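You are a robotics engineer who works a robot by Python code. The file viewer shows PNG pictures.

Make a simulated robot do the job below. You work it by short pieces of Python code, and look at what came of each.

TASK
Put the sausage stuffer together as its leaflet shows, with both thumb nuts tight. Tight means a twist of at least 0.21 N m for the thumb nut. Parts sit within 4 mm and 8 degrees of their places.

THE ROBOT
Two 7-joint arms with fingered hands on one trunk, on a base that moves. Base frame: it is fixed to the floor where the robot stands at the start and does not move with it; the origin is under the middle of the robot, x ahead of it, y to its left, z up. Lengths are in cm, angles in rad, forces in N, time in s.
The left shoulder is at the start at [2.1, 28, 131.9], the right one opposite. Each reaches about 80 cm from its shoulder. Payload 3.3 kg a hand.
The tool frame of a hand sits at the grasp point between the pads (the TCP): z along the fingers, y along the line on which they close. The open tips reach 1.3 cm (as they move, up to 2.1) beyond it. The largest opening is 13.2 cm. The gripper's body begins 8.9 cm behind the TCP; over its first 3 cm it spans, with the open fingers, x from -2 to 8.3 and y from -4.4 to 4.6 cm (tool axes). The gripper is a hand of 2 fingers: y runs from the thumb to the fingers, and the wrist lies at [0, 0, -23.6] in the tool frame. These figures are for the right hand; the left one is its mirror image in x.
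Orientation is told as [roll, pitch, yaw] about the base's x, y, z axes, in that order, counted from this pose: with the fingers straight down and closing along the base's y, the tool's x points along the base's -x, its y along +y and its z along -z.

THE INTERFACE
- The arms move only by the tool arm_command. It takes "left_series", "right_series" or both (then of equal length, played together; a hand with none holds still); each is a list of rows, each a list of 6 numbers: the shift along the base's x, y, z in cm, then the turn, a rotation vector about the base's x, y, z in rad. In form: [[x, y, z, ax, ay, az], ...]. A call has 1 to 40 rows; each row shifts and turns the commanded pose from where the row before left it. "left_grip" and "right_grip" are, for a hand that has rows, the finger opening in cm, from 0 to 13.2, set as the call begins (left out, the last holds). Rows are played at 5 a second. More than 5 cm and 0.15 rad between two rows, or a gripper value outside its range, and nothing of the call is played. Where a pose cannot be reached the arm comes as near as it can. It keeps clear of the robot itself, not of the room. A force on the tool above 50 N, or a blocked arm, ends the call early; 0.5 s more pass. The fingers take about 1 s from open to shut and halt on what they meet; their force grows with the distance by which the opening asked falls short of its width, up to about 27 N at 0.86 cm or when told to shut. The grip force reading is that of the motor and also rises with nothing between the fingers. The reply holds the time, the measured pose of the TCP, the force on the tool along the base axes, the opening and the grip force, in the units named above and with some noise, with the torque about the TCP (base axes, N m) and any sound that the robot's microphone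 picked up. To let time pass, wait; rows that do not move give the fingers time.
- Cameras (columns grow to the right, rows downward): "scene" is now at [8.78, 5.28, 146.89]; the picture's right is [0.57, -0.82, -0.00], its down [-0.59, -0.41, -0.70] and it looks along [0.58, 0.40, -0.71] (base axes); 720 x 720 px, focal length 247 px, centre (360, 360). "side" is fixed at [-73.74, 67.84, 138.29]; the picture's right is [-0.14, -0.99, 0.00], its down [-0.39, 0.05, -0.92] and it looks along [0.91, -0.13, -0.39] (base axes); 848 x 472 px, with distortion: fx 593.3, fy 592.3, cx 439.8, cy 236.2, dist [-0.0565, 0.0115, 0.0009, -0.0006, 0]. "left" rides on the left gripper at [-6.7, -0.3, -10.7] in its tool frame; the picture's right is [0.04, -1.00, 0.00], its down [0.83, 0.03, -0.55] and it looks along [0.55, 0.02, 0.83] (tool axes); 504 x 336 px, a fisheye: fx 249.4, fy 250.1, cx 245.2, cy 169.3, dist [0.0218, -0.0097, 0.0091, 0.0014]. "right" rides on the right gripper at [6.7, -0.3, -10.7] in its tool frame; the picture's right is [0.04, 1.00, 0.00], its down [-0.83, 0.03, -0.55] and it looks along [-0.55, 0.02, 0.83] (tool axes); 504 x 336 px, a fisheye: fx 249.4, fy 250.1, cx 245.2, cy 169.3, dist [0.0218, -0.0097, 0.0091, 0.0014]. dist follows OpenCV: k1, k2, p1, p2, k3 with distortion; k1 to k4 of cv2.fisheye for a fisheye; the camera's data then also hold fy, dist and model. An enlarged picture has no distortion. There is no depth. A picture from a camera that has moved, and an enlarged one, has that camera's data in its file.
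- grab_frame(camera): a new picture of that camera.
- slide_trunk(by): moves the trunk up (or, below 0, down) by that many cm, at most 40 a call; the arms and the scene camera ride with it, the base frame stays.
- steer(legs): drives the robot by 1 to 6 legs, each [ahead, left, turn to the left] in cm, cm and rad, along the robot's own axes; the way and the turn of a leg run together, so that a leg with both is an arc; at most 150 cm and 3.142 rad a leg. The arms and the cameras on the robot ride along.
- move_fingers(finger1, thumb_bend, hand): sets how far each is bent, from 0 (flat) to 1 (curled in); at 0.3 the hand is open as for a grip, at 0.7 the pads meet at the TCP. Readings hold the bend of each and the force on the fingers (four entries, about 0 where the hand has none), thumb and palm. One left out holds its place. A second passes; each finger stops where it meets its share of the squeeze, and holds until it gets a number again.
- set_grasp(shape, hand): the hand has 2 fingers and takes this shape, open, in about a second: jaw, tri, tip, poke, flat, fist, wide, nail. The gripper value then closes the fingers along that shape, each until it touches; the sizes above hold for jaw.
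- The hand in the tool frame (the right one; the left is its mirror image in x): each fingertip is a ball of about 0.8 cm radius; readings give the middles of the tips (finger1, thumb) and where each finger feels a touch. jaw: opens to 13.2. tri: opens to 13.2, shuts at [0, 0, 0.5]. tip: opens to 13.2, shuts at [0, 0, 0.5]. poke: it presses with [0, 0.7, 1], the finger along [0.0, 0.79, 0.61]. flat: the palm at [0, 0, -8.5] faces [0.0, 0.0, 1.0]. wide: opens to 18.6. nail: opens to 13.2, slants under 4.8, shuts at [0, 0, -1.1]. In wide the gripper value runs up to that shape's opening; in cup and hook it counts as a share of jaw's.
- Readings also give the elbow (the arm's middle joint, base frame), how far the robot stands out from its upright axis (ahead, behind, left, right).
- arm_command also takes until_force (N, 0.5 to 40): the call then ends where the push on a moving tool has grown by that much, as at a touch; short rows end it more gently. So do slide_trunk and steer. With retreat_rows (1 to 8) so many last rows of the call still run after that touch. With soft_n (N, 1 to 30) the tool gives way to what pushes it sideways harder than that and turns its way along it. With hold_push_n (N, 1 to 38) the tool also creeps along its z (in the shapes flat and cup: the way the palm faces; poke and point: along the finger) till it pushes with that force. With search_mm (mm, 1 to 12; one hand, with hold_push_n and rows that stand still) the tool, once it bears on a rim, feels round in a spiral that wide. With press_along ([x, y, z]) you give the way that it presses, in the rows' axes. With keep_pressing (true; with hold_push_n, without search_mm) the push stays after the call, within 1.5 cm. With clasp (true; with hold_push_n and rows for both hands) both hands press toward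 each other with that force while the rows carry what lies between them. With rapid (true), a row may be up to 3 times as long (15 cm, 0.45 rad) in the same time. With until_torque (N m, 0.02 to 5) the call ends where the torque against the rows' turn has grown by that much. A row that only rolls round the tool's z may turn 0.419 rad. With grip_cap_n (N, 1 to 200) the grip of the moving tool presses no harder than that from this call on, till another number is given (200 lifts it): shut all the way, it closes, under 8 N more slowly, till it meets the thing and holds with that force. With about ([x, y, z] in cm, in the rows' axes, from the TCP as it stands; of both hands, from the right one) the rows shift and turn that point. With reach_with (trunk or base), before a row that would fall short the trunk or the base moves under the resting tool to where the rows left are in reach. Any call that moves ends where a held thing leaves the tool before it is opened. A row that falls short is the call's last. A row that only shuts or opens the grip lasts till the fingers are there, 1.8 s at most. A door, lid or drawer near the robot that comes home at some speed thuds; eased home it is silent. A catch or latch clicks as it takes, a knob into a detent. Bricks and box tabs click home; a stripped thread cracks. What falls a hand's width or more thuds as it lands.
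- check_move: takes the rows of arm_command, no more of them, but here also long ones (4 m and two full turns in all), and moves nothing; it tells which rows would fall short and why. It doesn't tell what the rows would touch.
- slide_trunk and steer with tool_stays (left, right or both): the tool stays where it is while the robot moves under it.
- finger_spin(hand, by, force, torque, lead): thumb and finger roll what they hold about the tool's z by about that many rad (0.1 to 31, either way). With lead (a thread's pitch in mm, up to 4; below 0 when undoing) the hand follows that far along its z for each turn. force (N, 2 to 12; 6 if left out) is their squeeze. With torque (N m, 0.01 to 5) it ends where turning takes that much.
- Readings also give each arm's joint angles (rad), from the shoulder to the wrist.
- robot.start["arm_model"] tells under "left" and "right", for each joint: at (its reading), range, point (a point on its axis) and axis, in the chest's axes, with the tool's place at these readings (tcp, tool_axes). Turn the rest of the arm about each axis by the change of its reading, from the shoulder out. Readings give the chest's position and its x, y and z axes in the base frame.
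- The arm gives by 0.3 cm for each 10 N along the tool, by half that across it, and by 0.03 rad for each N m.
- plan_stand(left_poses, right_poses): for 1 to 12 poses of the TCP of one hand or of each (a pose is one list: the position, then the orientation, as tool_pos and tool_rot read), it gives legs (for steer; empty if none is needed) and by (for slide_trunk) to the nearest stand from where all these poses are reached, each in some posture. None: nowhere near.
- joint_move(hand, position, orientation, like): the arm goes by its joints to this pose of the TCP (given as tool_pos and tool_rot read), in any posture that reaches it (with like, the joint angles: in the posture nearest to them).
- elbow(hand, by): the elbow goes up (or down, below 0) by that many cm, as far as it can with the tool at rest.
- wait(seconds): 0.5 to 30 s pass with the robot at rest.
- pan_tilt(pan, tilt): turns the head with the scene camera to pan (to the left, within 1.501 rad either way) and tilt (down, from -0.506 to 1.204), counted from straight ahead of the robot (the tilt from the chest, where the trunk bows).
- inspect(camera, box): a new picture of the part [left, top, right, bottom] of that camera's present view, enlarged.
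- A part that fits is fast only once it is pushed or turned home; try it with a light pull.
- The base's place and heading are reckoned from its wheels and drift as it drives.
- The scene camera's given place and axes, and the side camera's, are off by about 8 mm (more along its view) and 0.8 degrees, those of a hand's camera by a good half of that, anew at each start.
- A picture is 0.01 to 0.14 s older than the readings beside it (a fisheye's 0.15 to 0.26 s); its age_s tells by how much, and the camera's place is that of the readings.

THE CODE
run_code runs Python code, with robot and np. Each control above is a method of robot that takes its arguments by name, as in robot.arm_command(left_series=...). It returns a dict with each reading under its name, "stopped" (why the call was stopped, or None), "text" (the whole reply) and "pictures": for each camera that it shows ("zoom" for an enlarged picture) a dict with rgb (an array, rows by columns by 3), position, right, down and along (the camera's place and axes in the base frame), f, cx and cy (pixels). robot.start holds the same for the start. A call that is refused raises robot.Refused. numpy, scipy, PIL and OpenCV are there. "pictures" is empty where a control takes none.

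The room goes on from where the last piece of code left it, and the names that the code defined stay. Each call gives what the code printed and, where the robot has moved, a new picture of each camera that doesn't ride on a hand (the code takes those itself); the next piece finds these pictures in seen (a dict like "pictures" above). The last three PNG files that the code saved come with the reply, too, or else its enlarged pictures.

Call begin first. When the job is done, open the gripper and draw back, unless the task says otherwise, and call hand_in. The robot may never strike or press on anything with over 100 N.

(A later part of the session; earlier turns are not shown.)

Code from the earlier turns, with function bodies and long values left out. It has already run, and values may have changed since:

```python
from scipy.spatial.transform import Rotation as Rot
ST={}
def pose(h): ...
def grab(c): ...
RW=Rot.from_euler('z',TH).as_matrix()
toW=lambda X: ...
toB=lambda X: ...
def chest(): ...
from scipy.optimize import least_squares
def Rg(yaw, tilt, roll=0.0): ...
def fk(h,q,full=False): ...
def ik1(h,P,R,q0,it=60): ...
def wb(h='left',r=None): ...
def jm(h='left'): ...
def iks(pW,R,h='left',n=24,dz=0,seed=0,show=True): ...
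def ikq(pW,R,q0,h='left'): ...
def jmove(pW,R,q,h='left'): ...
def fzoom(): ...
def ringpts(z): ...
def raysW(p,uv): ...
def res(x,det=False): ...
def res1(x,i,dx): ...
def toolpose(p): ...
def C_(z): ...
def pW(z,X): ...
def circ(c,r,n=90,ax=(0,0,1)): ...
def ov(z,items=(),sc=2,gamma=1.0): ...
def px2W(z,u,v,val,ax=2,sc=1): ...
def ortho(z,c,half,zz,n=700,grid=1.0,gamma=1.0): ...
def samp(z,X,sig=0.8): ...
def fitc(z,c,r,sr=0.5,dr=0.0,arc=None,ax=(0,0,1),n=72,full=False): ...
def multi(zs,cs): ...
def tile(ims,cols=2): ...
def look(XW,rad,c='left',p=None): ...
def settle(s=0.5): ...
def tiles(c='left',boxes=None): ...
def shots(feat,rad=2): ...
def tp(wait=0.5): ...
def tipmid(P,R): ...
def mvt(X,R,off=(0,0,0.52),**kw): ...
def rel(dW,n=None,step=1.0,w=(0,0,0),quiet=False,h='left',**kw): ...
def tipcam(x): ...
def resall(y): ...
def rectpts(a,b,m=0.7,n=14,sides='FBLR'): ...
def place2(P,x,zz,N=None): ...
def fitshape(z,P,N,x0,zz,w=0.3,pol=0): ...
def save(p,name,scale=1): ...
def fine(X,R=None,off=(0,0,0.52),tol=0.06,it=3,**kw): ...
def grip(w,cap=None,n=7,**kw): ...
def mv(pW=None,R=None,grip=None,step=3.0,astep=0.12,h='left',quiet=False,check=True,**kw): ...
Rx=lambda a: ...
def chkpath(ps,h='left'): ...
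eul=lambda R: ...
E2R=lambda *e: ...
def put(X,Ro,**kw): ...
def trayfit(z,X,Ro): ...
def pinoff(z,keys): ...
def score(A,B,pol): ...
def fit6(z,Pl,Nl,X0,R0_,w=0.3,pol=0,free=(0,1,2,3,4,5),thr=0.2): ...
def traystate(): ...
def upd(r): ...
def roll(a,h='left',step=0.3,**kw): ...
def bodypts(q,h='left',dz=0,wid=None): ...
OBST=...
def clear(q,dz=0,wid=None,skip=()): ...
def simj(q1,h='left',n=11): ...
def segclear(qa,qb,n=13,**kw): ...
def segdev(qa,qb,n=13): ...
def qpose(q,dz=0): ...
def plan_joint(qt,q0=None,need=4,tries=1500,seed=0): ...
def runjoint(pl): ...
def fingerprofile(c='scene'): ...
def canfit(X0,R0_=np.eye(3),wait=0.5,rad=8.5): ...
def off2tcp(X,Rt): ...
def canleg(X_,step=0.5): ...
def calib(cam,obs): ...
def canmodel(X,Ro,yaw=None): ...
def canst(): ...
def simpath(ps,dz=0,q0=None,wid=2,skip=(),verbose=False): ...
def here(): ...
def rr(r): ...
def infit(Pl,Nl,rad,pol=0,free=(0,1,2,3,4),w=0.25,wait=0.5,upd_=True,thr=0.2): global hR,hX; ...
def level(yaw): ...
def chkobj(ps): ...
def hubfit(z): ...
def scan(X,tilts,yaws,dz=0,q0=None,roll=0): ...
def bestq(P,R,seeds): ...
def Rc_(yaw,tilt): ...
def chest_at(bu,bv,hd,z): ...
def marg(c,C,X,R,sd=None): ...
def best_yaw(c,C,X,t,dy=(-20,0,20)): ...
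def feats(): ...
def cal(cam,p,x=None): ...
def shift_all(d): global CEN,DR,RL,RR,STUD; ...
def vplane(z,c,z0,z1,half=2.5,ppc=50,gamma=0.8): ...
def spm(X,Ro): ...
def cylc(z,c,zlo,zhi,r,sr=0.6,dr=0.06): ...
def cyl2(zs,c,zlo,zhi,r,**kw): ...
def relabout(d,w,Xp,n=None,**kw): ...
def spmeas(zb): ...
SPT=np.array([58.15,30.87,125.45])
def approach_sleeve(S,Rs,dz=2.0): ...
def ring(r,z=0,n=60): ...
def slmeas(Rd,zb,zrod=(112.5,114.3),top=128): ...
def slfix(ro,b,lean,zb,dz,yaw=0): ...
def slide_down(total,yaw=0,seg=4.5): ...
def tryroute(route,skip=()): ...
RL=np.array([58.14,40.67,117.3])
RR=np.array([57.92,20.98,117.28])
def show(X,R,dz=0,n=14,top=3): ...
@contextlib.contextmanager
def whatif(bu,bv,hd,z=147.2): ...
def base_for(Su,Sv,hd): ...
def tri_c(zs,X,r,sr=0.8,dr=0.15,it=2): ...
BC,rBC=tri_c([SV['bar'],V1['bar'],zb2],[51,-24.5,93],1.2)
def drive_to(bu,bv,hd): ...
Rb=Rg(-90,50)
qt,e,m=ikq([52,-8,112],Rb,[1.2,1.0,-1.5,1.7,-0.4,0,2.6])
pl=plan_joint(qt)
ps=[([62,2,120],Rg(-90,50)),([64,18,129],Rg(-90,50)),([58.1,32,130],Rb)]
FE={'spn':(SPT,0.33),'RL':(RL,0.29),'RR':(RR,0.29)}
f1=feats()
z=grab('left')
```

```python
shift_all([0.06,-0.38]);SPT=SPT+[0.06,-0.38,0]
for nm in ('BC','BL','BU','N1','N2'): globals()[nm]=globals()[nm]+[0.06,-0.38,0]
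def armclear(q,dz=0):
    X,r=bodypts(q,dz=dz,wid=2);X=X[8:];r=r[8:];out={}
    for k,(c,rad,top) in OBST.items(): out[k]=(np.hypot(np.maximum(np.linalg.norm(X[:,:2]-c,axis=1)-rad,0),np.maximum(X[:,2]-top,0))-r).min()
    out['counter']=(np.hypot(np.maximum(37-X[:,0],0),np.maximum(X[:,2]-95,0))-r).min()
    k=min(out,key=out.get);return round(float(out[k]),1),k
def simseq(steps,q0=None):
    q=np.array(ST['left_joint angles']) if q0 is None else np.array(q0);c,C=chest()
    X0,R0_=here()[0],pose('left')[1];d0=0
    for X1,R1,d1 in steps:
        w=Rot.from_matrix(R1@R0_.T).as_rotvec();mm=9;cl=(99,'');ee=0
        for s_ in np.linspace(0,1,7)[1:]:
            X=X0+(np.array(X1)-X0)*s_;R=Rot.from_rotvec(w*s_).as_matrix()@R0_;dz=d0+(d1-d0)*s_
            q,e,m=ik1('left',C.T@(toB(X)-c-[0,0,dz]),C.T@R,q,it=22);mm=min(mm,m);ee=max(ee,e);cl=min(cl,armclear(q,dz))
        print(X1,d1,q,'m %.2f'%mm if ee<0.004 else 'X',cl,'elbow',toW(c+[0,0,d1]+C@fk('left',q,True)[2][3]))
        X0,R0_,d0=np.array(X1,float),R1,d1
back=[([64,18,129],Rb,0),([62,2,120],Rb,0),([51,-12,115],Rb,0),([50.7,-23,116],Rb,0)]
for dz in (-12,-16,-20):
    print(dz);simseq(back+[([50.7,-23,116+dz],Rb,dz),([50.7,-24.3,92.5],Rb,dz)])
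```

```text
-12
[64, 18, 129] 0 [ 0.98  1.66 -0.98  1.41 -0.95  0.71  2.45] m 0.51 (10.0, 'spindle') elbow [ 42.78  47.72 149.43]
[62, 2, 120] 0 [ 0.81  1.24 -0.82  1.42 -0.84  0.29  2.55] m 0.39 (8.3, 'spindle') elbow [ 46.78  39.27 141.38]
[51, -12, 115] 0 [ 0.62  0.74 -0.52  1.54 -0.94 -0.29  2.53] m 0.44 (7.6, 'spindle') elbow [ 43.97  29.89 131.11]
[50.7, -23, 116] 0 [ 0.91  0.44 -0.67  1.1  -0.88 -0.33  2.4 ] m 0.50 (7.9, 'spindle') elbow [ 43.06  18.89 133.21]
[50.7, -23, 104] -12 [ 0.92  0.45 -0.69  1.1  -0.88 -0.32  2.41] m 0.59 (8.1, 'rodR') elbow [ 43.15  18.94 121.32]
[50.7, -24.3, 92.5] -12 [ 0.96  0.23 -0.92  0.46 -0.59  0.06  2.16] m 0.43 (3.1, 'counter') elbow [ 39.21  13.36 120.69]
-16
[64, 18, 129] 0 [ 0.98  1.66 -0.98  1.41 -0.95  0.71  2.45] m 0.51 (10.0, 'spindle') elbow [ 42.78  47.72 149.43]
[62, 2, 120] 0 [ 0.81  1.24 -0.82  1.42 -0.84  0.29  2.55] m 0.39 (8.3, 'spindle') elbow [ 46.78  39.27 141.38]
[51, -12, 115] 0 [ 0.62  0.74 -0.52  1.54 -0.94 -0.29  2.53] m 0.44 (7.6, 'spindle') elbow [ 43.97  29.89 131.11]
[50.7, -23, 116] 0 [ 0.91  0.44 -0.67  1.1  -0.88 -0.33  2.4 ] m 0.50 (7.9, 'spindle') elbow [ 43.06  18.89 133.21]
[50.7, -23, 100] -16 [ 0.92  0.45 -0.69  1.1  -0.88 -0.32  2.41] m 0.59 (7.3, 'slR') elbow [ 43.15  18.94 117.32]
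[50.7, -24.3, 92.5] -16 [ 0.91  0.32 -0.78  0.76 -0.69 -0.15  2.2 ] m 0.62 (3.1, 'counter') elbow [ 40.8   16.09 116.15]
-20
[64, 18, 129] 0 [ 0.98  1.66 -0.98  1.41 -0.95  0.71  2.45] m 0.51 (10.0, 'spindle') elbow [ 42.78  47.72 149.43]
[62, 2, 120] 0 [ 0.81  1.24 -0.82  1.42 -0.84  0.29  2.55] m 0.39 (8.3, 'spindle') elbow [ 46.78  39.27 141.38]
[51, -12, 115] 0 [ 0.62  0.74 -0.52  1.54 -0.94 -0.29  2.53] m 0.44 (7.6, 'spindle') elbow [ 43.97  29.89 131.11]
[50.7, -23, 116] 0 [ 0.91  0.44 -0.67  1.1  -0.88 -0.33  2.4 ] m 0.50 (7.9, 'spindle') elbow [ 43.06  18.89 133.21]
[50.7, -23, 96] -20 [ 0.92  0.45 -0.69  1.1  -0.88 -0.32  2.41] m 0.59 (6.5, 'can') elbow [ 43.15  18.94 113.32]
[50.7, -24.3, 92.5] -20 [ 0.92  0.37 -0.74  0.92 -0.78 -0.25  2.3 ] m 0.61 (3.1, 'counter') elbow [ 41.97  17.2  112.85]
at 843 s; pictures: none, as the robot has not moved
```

```python
for X,R,d in back: mv(X,R,step=2.5)
jm();print(armclear(ST['left_joint angles']))
r=upd(robot.slide_trunk(by=-16));wb();jm();print(r['stopped'],armclear(ST['left_joint angles']))
# bar model: origin top centre, long axis = local y
def barmodel(hs=9.79,L=11.7,Wd=2.05):
    P=[];N=[]
    for cy,r_,n in [(0,1.22,36),(hs,0.49,24),(-hs,0.49,24)]:
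        p,nn=ring(r_,0,n);P.append(p+[0,cy,0]);N.append(nn)
    return np.concatenate(P),np.concatenate(N)
BAP,BAN=barmodel()
P,R=tp(0.6);p=grab('left')
zs=[look(BC+[0.15*k,9.79*k,0],2,'left',p) for k in (-1,0,1)]
cs=[fitc(z,BC+[0.15*k,9.79*k,0],0.49 if k else 1.22,sr=0.7,dr=0.04) for z,k in zip(zs,(-1,0,1))];print(cs)
save(tile([ov(z,[circ(c[0],c[1])],sc=1.2) for z,c in zip(zs,cs)]+[ov(p,[],sc=1.2)],2),'a.png')
```

```text
t 844.8 W [ 63.97  17.79 128.92] roll,tilt,yaw [ -0.23  49.9  -89.55] F [ 0.7 -0.2  0.2] M [ 0.05 -0.02  0.02] w 6.17 gf 0.0 stop: None
t 846.9 W [ 61.92   2.03 120.21] roll,tilt,yaw [  0.4   50.08 -90.36] F [-0.3  0.  -0.1] M [ 0.04 -0.01  0.02] w 6.17 gf 0.0 stop: None
t 849.6 W [ 51.36 -12.09 114.99] roll,tilt,yaw [  0.06  49.9  -90.07] F [-0.6  0.9  0.2] M [-0.01  0.01  0.02] w 6.17 gf 0.1 stop: None
t 851.2 W [ 50.57 -22.8  115.94] roll,tilt,yaw [  0.11  49.85 -90.18] F [-0.4 -0.2  0.1] M [-0.02 -0.   -0.01] w 6.17 gf 0.2 stop: None
q [ 0.98  0.52 -0.86  1.18 -0.82 -0.26  2.55] margin [1.99 0.92 1.7  1.14 0.65 1.75 0.45] elbow [ 44.3   19.78 134.59] chest z 147.56
(12.1, 'spindle')
t 853.7 W [ 50.49 -22.98 100.05] roll,tilt,yaw [  0.23  49.85 -90.18] F [ 0.1  0.6 -0.2] M [-0.04  0.01 -0.01] w 6.17 gf 0.0 stop: None
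q [ 0.82  0.34 -0.36  1.12 -0.99 -0.52  2.23] margin [1.97 0.74 2.2  1.08 0.47 1.49 0.77] elbow [ 41.04  18.23 114.71] chest z 131.55
None (9.2, 'can')
[(array([ 50.51, -34.49,  93.19]), 0.488, 72), (array([ 50.69, -24.76,  93.19]), 1.254, 56), (array([ 50.87, -14.99,  93.19]), 0.496, 59)]
at 854 s; pictures: scene, side, a.png
```

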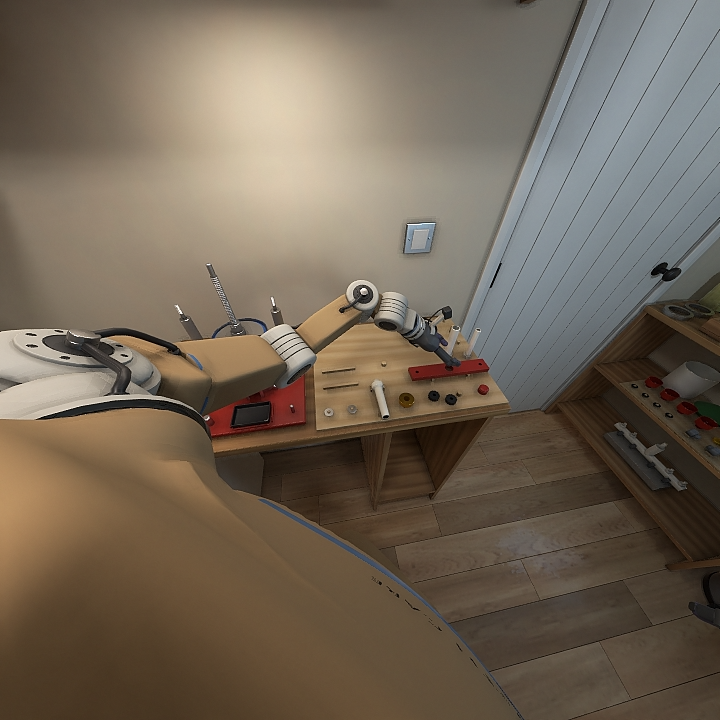

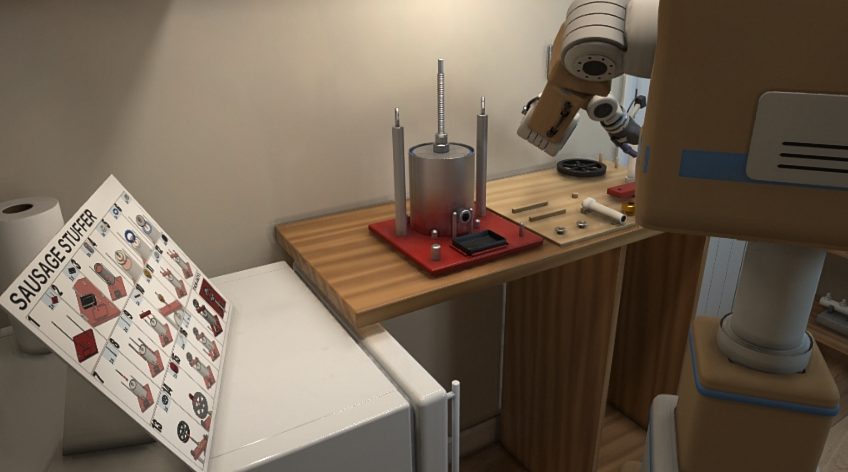

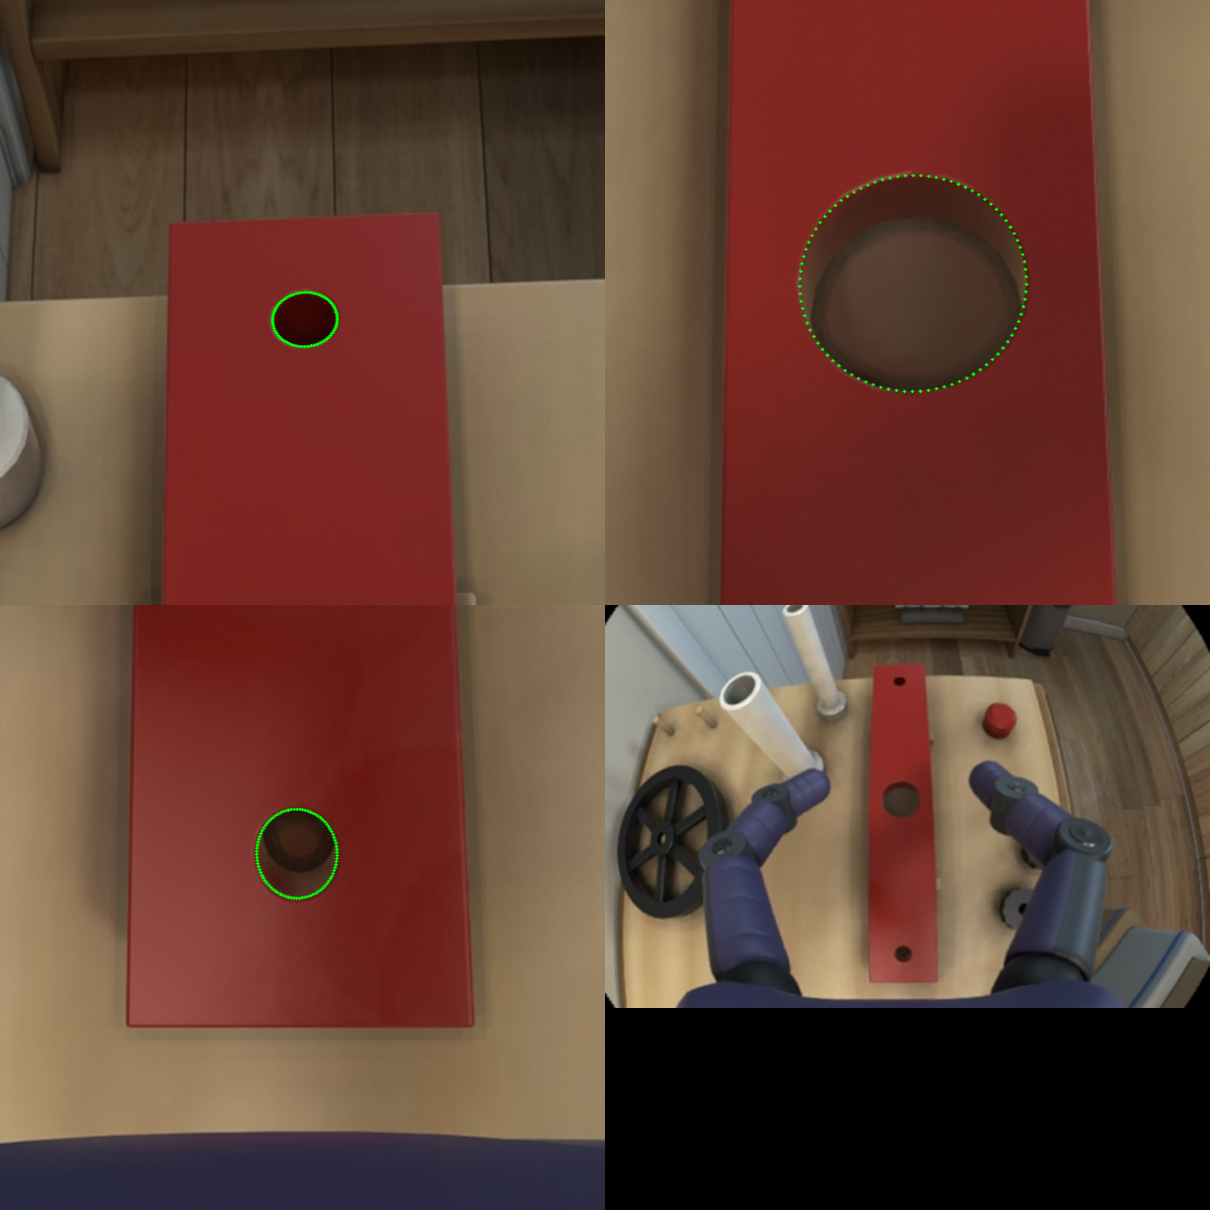

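```python
def barmeas(X,Ro,p=None,free=(0,1,2,3,5),w=0.3,ks=(-1,0,1),show=None):
    "fit bar pose from zooms on the three holes"
    p=p or grab('left');X=np.array(X,float);obs=[]
    for k in ks:
        c0=X+Ro[:,1]*HS*k;z=look(c0,2,'left',p);r0=0.49 if k else 1.25
        c,r_,n=fitc(z,c0,r0,sr=w,dr=0.03,ax=Ro[:,2]);obs.append((k,z,c,n))
    def un(y):
        x=np.zeros(6);x[list(free)]=y;return X+x[:3],Rot.from_rotvec(Ro@x[3:]).as_matrix()@Ro
    def f(y):
        a,b=un(y);return np.r_[np.concatenate([(pW(z,a+b[:,1]*HS*k)-pW(z,c))[0]*np.linalg.norm(toB(c)-z['position'])/z['f'] for k,z,c,n in obs]),y*0.002]
    t=least_squares(f,np.zeros(len(free)));a,b=un(t.x)
    print('bar',a,eul(b),'res',np.abs(t.fun).max().round(3),[o[3] for o in obs]);return a,b,obs
HS=9.8
BX,BR,ob=barmeas([50.69,-24.76,93.05],E2R(0,0,-1.06),p=p,free=(0,1,2,5))
Rb2=Rg(-90+eul(BR)[2],50)
off=np.array([0.03,-0.03,0.45])
G=BX-[0,0,0.62]
mvt(G+[0,0,2.5],Rb2,off=off,step=1.0)
P,R=tp(0.6);BX,BR,ob=barmeas(BX,BR,free=(0,1,2,5));G=BX-[0,0,0.62]
r=mvt(G,Rg(-90+eul(BR)[2],50),off=off,step=0.4,until_force=3)
P,R=tp(0.6);BX,BR,ob=barmeas(BX,BR,free=(0,1,2,5));print('pad-mid in bar',BR.T@(P+R@off-BX),'tool y in bar',BR.T@R[:,1]);jm()
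z=look(BX,5);save(ov(z,[circ(BX,1.25),P+R@off,BX+BR@[2.05,0,-0.62],BX+BR@[-2.05,0,-0.62]],sc=1.8),'a.png')
```

```text
bar [ 50.69 -24.77  93.1 ] [ 0.    0.   -1.09] res 0.01 [72, 58, 57]
t 855.8 W [ 50.85 -24.34  95.23] roll,tilt,yaw [ -0.17  49.85 -91.16] F [-0.3 -0.3  0.1] M [-0.01  0.01  0.02] w 6.17 gf 0.0 stop: None
bar [ 50.55 -24.74  92.99] [ 0.    0.   -1.02] res 0.008 [72, 49, 29]
t 858.3 W [ 50.43 -24.63  92.57] roll,tilt,yaw [ -0.34  50.19 -90.47] F [ 0.6 -0.7 -1.3] M [-0.01  0.02  0.03] w 6.17 gf 0.2 stop: None
bar [ 50.53 -24.93  92.78] [ 0.    0.   -0.04] res 0.122 [70, 45, 0]
pad-mid in bar [-0.04  0.15 -0.5 ] tool y in bar [ 1.   -0.01 -0.  ]
q [ 0.83  0.26 -0.44  0.78 -0.79 -0.33  1.96] margin [1.98 0.66 2.12 0.75 0.68 1.67 1.04] elbow [ 39.27  16.11 114.35] chest z 131.54
at 859 s; pictures: scene, side, a.png
```

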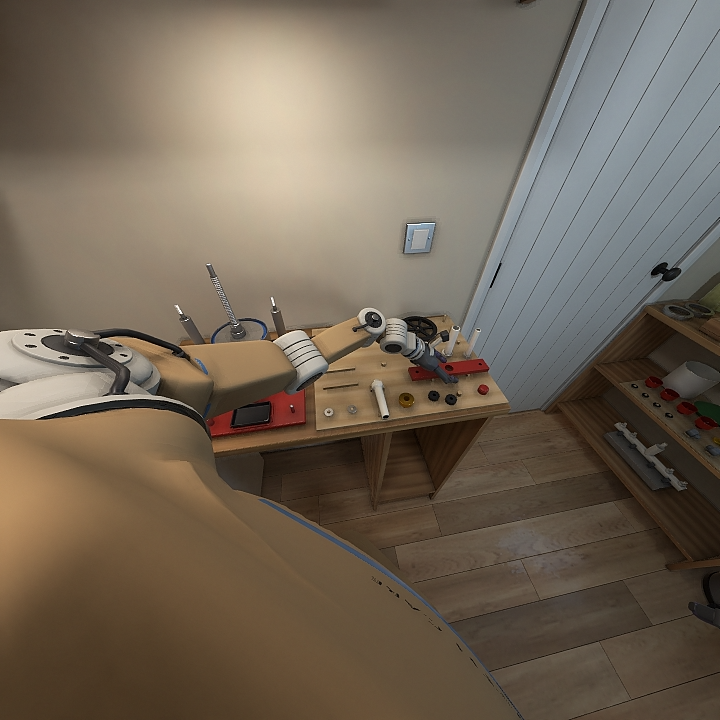

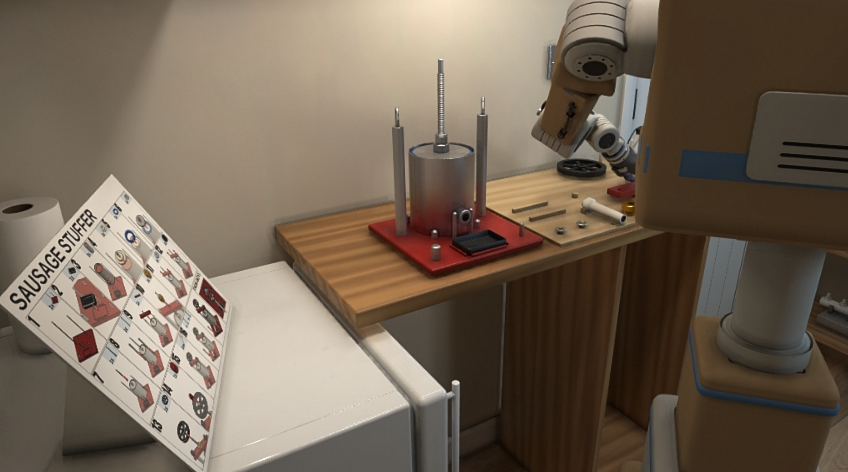

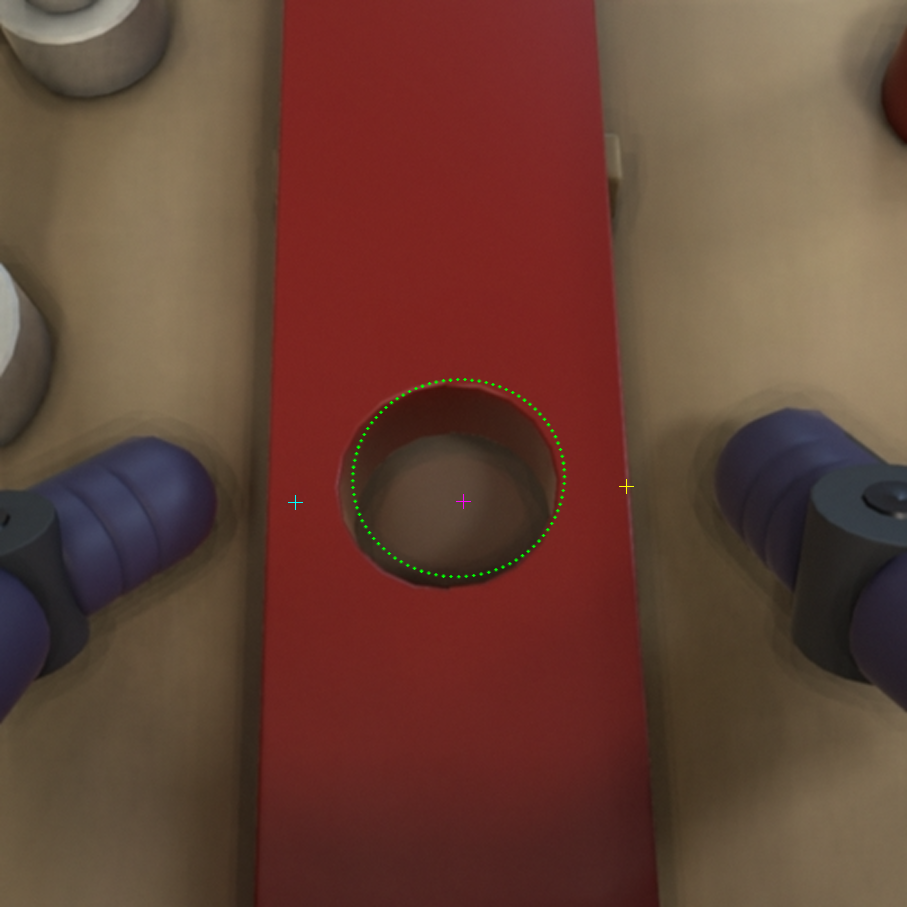

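```python
BX,BR=np.array([50.6,-24.75,93.0]),E2R(0,0,-1.05)
for i in range(3):
    P,R=tp(0.5);BX,BR,ob=barmeas(BX,BR,free=(0,1,2,5),ks=(-1,0))
    e=BR.T@(P+R@off-BX)-[0,0,-0.62];print('pad-mid err in bar',e,'tool y in bar',BR.T@R[:,1])
    if np.abs(e).max()<0.08: break
    rel(-BR@e,w=[0,0,-(BR.T@R[:,1])[1]],until_force=3,quiet=True)
z=look(BX,5);save(ov(z,[circ(BX,1.25),P+R@off,BX+BR@[2.05,0,-0.62],BX+BR@[-2.05,0,-0.62]],sc=1.8),'a.png')
```

```text
bar [ 50.64 -24.77  92.97] [ 0.    0.   -1.05] res 0.0 [70, 43]
pad-mid err in bar [-0.16 -0.02 -0.07] tool y in bar [ 1.    0.01 -0.  ]
bar [ 50.7  -24.82  92.95] [ 0.    0.   -1.09] res 0.0 [69, 46]
pad-mid err in bar [-0.02  0.08  0.06] tool y in bar [ 1. -0. -0.]
bar [ 50.68 -24.67  92.89] [ 0.    0.   -1.06] res 0.0 [71, 43]
pad-mid err in bar [-0.    0.02 -0.01] tool y in bar [ 1. -0. -0.]
at 862 s; pictures: scene, side, a.png
```

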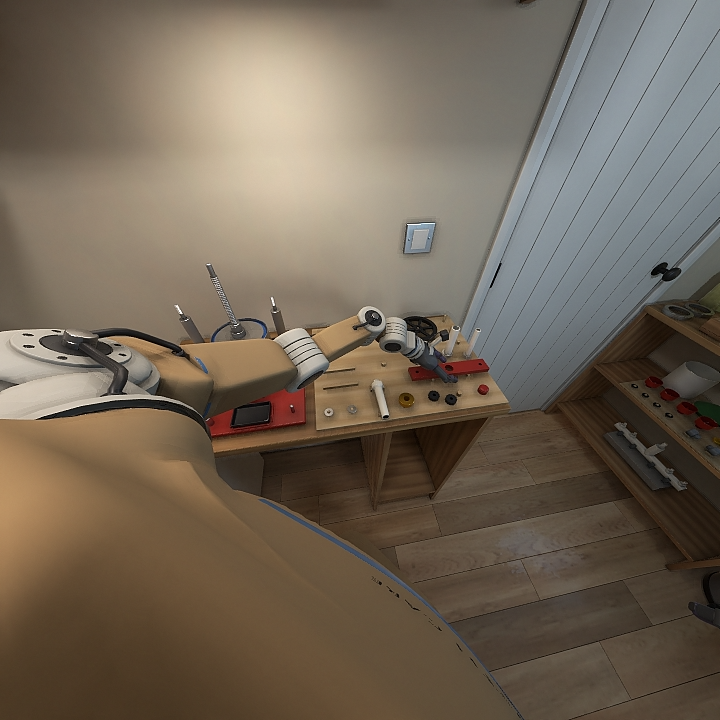

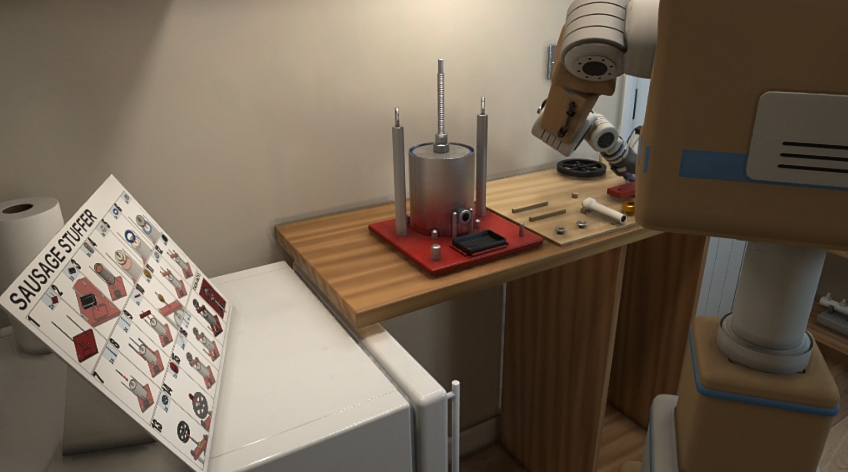

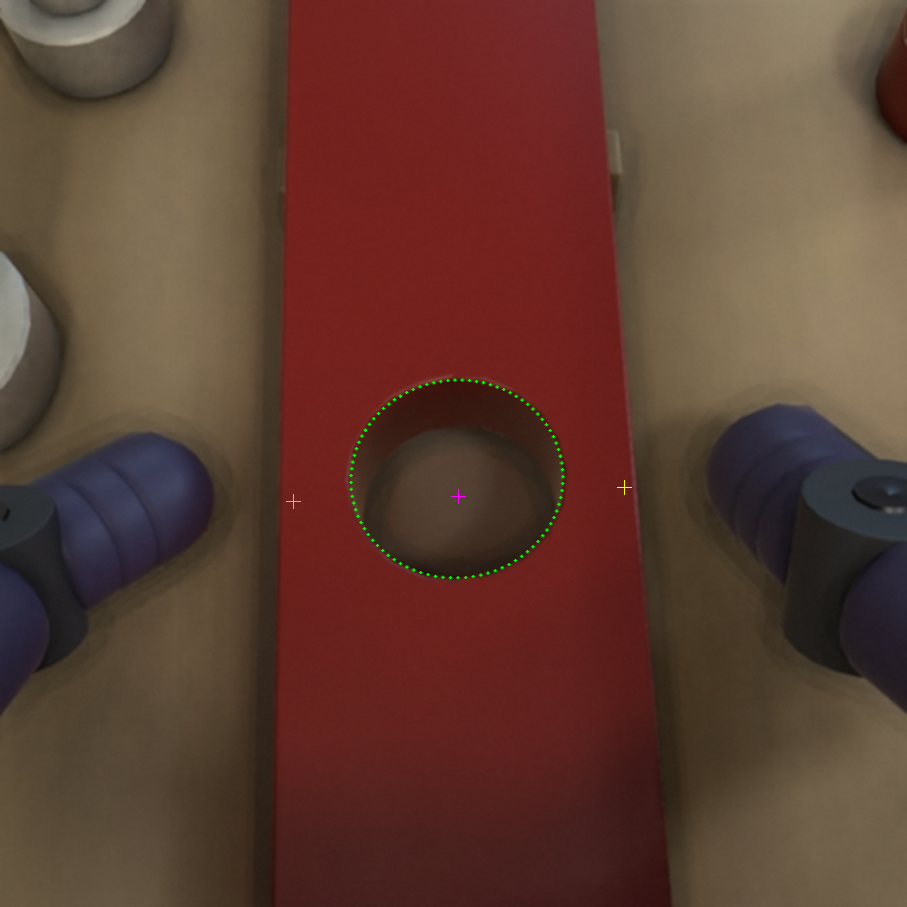

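```python
zf=look(BX+[0,-3,0],12)
def edge_at(z,X,Ro,pts,n,w=0.4):
    out=[]
    for p_ in pts:
        s=np.linspace(-w,w,81);Y=X+(np.array(p_)+s[:,None]*np.array(n))@Ro.T;N=Ro@np.array(n,float)
        A,_=samp(z,Y+N*0.04);B,_=samp(z,Y-N*0.04);out.append(s[np.linalg.norm(A-B,axis=-1).argmax()])
    return np.round(out,2)
print(edge_at(zf,BX,BR,[[2.05,y,0] for y in(-11,-8,-3,0,3,5)],[1,0,0]),edge_at(zf,BX,BR,[[-2.05,y,0] for y in(-11,-8,-3,0,3,5)],[-1,0,0]),edge_at(zf,BX,BR,[[x,-11.7,0] for x in(-1.5,0,1.5)],[0,-1,0]))
print('hole bottom',px2W(z,456,427,BX[1]-1.25,ax=1,sc=1.8))
grip(5.0,n=4)
grip(0,cap=22,n=8);print(ST.get('left_touch'))
P,R=tp(0.5);BX,BR,ob=barmeas(BX,BR,free=(0,1,2,5),ks=(-1,0))
hX=R.T@(BX-P);hR=R.T@BR
print([BR.T@(P+R@np.array(t)-BX) for t in ST['left_touch']])
r=rel([0,0,0.8],step=0.2);settle(1.0);print(toW(ST['left_mean force']),ST['left_moment'],ST.get('left_touch'))
P,R=tp(0.5);X,Ro,ob=barmeas(P+R@hX,R@hR,free=(0,1,3,5),ks=(-1,0));print('in hand',R.T@(X-P)-hX)
z=look(X+[0,-3,0],12);save(ov(z,[circ(X,1.25),circ(X-Ro[:,1]*HS,0.49)],sc=1.8),'a.png')
```

```text
[0.08 0.05 0.05 0.05 0.04 0.  ] [ 0.05  0.02  0.02 -0.01  0.02  0.02] [0.07 0.04 0.08]
hole bottom [ 50.68 -25.92  91.52]
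t 863.4 W [ 50.58 -24.59  92.67] roll,tilt,yaw [ -0.46  50.13 -90.93] F [-0.6 -0.3 -0.5] M [ 0.02 -0.04  0.03] w 5.06 gf 0.1 stop: None
  fingers [0.1, 0.1, 0.1, 0.0, 0.0, 0.1] [[0.01, 3.3, 0.54], [-0.05, -3.39, 0.53]]
t 865.8 W [ 50.56 -24.61  92.64] roll,tilt,yaw [ -0.46  50.13 -90.93] F [-0.9  0.1 -0.8] M [-0.01  0.02  0.01] w 3.7 gf 21.9 stop: None
  fingers [20.3, 0.0, 0.1, 0.0, 21.2, 0.0] [[0.12, 2.62, 0.48], [-0.02, -2.6, 0.43]]
[[-0.03, 2.11, 0.5], [-0.02, -2.15, 0.42]]
bar [ 50.7  -24.66  92.89] [ 0.    0.   -1.07] res 0.0 [69, 47]
[array([ 2.13, -0.07, -0.6 ]), array([-2.11, -0.04, -0.58])]
t 867.6 W [ 50.65 -24.52  93.51] roll,tilt,yaw [ -0.46  50.13 -90.93] F [ 0.   0.8 -3. ] M [ 0.04  0.02 -0.02] w 3.66 gf 21.9 stop: None
[-0.04  0.25 -3.2 ] [0.02, -0.02, 0.01] [[-0.02, 2.13, 0.55], [-0.06, -2.07, 0.38]]
bar [ 50.7  -24.7   93.68] [-0.66  0.07 -1.16] res 0.0 [69, 46]
in hand [ 0.01  0.01 -0.01]
at 869 s; pictures: scene, side, a.png
```

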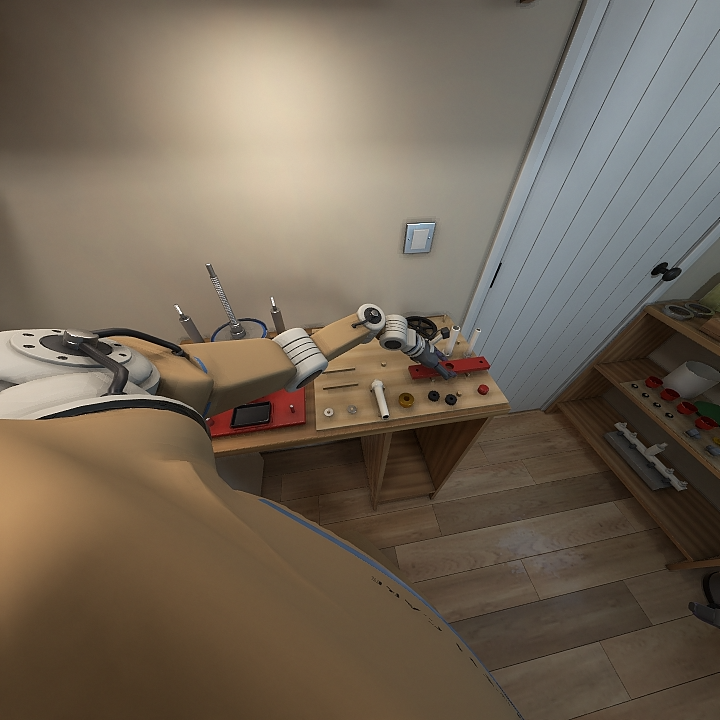

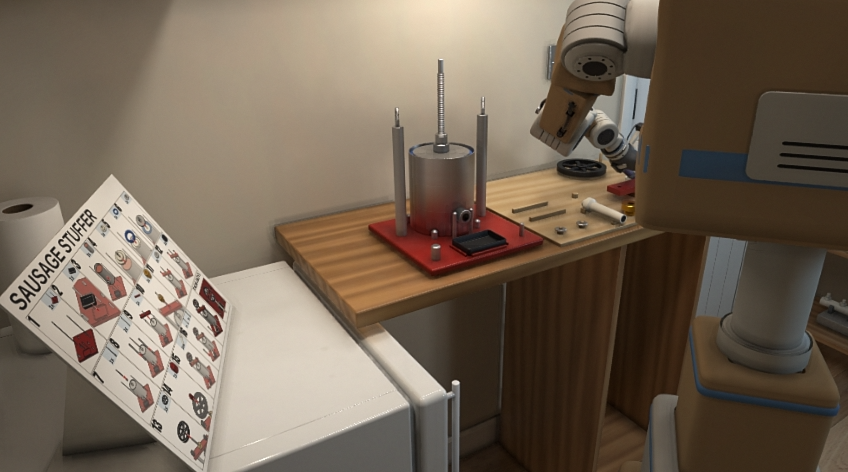

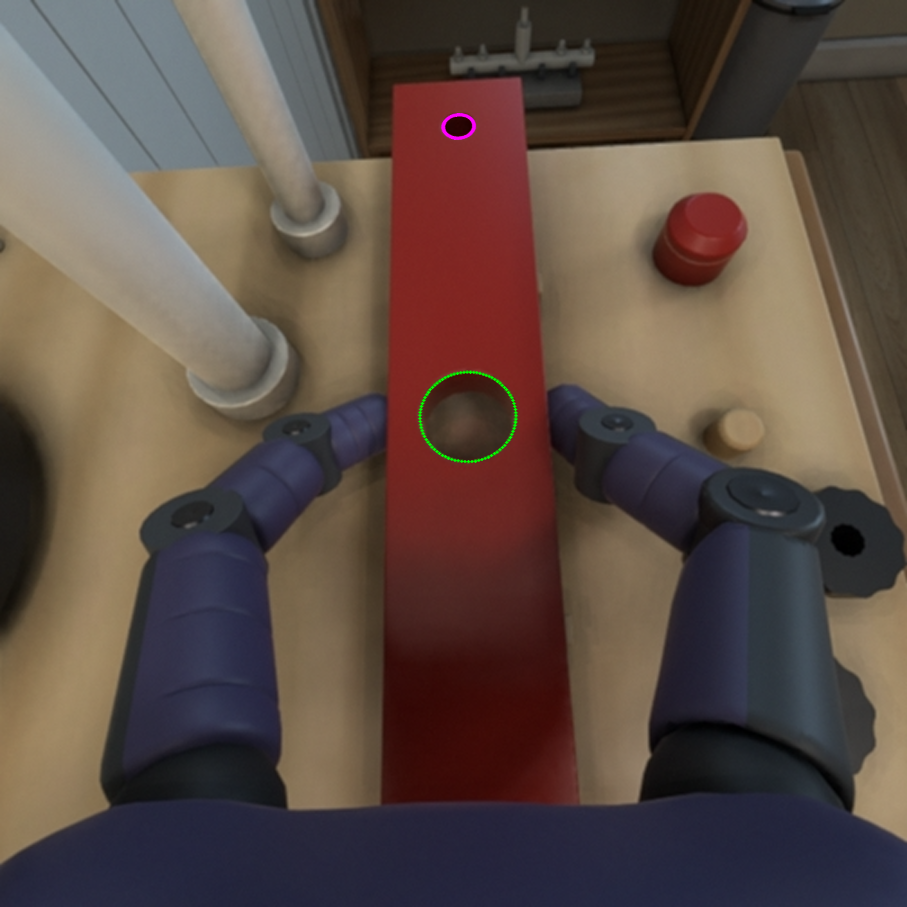

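```python
def barin(wait=0.5,upd_=True):
    global hX,hR
    P,R=tp(wait);X,Ro,ob=barmeas(P+R@hX,R@hR,free=(0,1,3,5),ks=(-1,0),w=0.5);print('   t',ST['t'],'in hand',R.T@(X-P),'rel rot',eul(hR0.T@R.T@Ro),[ (Ro.T@(P+R@np.array(t)-X)).round(2) for t in ST['left_touch']])
    if upd_: hX=R.T@(X-P);hR=R.T@Ro
    return X,Ro
hR0=hR.copy()
barin(3)
rel([0,0.5,6.3],step=0.6);barin()
r=upd(robot.slide_trunk(by=15.8));wb();jm();print(r['stopped']);rr(r)
barin()
```

```text
bar [ 50.7  -24.69  93.67] [-0.65  0.07 -1.17] res 0.0 [67, 43]
   t 872.1 in hand [-0.46  0.01  0.  ] rel rot [-0.68 -0.   -0.03] [array([ 2.07, -0.16, -0.65]), array([-2.17,  0.01, -0.56])]
t 874.7 W [ 50.56 -23.96  99.89] roll,tilt,yaw [ -0.46  50.13 -90.93] F [-0.2 -0.5 -3.2] M [ 0.03 -0.01  0.  ] w 3.66 gf 21.9 stop: None
bar [ 50.65 -24.28 100.15] [-0.83 -0.01 -1.16] res 0.0 [70, 44]
   t 875.2 in hand [-0.46  0.01  0.  ] rel rot [-0.85 -0.   -0.05] [array([ 2.09, -0.09, -0.79]), array([-2.21,  0.07, -0.55])]
t 877.7 W [ 50.62 -24.01 115.51] roll,tilt,yaw [ -0.46  50.13 -90.93] F [-0.3  0.7 -3.3] M [ 0.03 -0.01  0.01] w 3.66 gf 22.4 stop: None
q [ 0.81  0.2  -0.1   0.99 -1.03 -0.66  1.97] margin [1.96 0.61 2.47 0.96 0.44 1.34 1.03] elbow [ 39.06  15.84 129.97] chest z 147.27
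None
bar [ 50.66 -24.22 115.77] [-0.96  0.04 -1.29] res 0.0 [71, 43]
   t 878.2 in hand [-0.46  0.01  0.  ] rel rot [-0.96 -0.   -0.05] [array([ 2.05, -0.03, -0.61]), array([-2.14, -0.06, -0.62])]
at 878 s; pictures: scene, side, 1777_zoom.png, 1782_zoom.png, 1783_zoom.png
```

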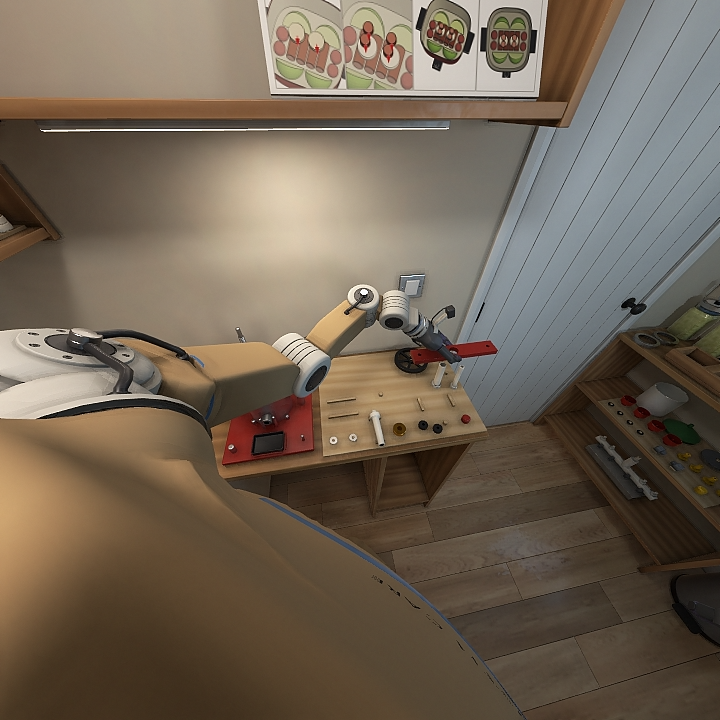

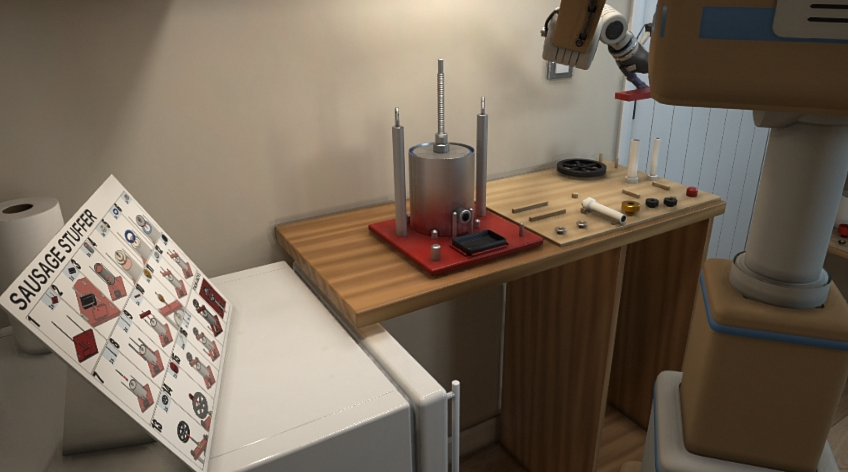

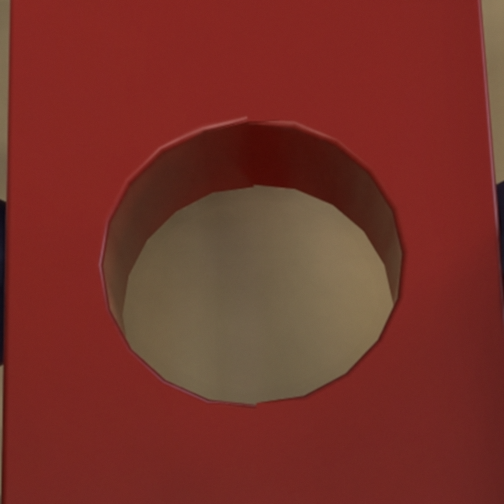

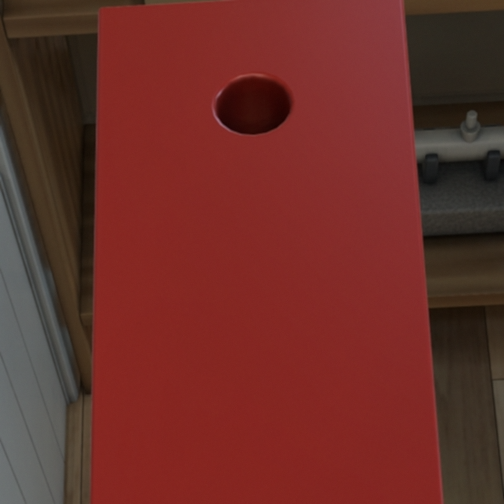

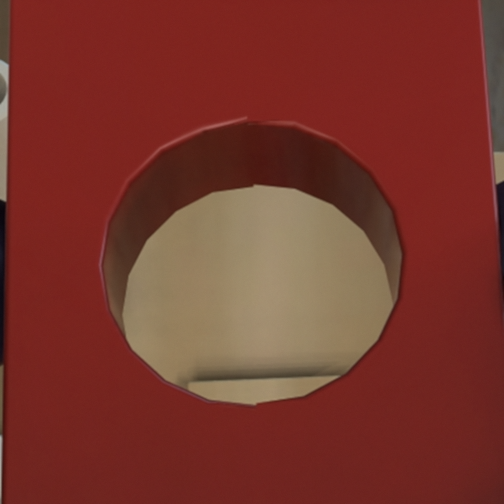

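```python
YB=np.degrees(np.arctan2(-(RL-RR)[0],(RL-RR)[1]));print('rod line yaw',YB)
RoB=E2R(0,0,YB);MID=(RL+RR)/2;print(MID,SPT)
route=[[53,-20,123],[60,-3,127],[62,16,128.6],[MID[0],MID[1],128.4]]
Rt=RoB@hR.T
ps=[(np.array(X)-Rt@hX,RW@Rt) for X in route+[[MID[0],MID[1],114.9]]]
chkpath(ps);simseq([(a,b,0) for a,b in ps])
t=robot.check_move(left_series=[list(map(float,np.r_[toB(ps[0][0])-pose('left')[0],0,0,0]))])['text']
for X in route[:3]:
    put(X,RoB,step=1.0,astep=0.04);jm();print('   ',armclear(ST['left_joint angles']),clear(ST['left_joint angles']),ST.get('left_touch'))
barin()
```

```text
rod line yaw -0.6401496695235324
[ 58.09  30.45 117.29] [ 58.21  30.49 125.45]
every row is in reach
[ 52.99 -19.7  122.65] 0 [ 1.03  0.57 -0.63  1.23 -1.12 -0.3   2.58] m 0.33 (11.5, 'spindle') elbow [ 45.8   20.84 136.35]
[ 59.99  -2.7  126.65] 0 [ 1.07  1.16 -0.83  1.49 -1.06  0.17  2.7 ] m 0.28 (9.5, 'spindle') elbow [ 48.01  36.07 142.72]
[ 61.99  16.3  128.25] 0 [ 0.92  1.7  -0.97  1.55 -0.84  0.67  2.58] m 0.30 (9.3, 'spindle') elbow [ 42.09  48.11 149.71]
[ 58.08  30.75 128.05] 0 [ 1.11  2.02 -1.35  1.52 -0.86  0.96  2.29] m 0.45 (8.8, 'spindle') elbow [ 35.35  53.44 152.53]
[ 58.08  30.75 114.55] 0 [ 1.37  1.84 -2.04  1.38 -0.38  0.9   2.31] m 0.52 (3.2, 'rodL') elbow [ 38.32  51.87 147.29]
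t 880.6 W [ 52.94 -19.84 122.59] roll,tilt,yaw [  0.11  48.93 -90.53] F [-0.3  0.1 -3.3] M [ 0.03 -0.   -0.02] w 3.66 gf 22.2 stop: None
q [ 0.89  0.29  0.02  1.15 -1.39 -0.76  2.27] margin [2.04 0.69 2.55 1.12 0.08 1.24 0.73] elbow [ 41.49  16.72 132.04] chest z 147.28
    (15.0, 'spindle') (15.0, 'spindle') [[0.02, 2.14, 0.49], [0.01, -2.1, 0.32]]
t 885.6 W [ 60.16  -2.51 126.49] roll,tilt,yaw [ -0.34  49.16 -90.53] F [-0.6  0.7 -4. ] M [-0.    0.04 -0.02] w 3.67 gf 22.3 stop: None
q [ 0.85  1.01 -0.35  1.44 -1.33 -0.01  2.56] margin [2.   1.41 2.21 1.08 0.14 2.   0.44] elbow [ 47.67  34.33 138.83] chest z 147.62
    (10.1, 'spindle') (7.0, 'shelf') [[-0.01, 2.1, 0.53], [0.03, -2.1, 0.43]]
t 890.0 W [ 62.04  16.23 127.96] roll,tilt,yaw [ -0.34  49.16 -90.53] F [-0.1  0.5 -3.6] M [ 0.01 -0.02  0.04] w 3.67 gf 21.8 stop: None
q [-0.14  1.36  0.54  1.45 -1.38  0.4   2.33] margin [1.01 1.2  2.02 1.06 0.09 1.6  0.67] elbow [ 42.9   46.54 143.32] chest z 148.13
    (9.3, 'spindle') (4.2, 'shelf') [[-0.02, 2.11, 0.52], [-0.07, -2.06, 0.43]]
bar [ 61.86  16.06 128.5 ] [-1.56 -0.03 -0.83] res 0.0 [62, 43]
   t 890.5 in hand [-0.44  0.01 -0.02] rel rot [-2.43 -0.   -0.12] [array([ 2.03, -0.08, -0.68]), array([-2.13, -0.02, -0.6 ])]
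at 891 s; pictures: scene, side, 1796_zoom.png, 1797_zoom.png
```

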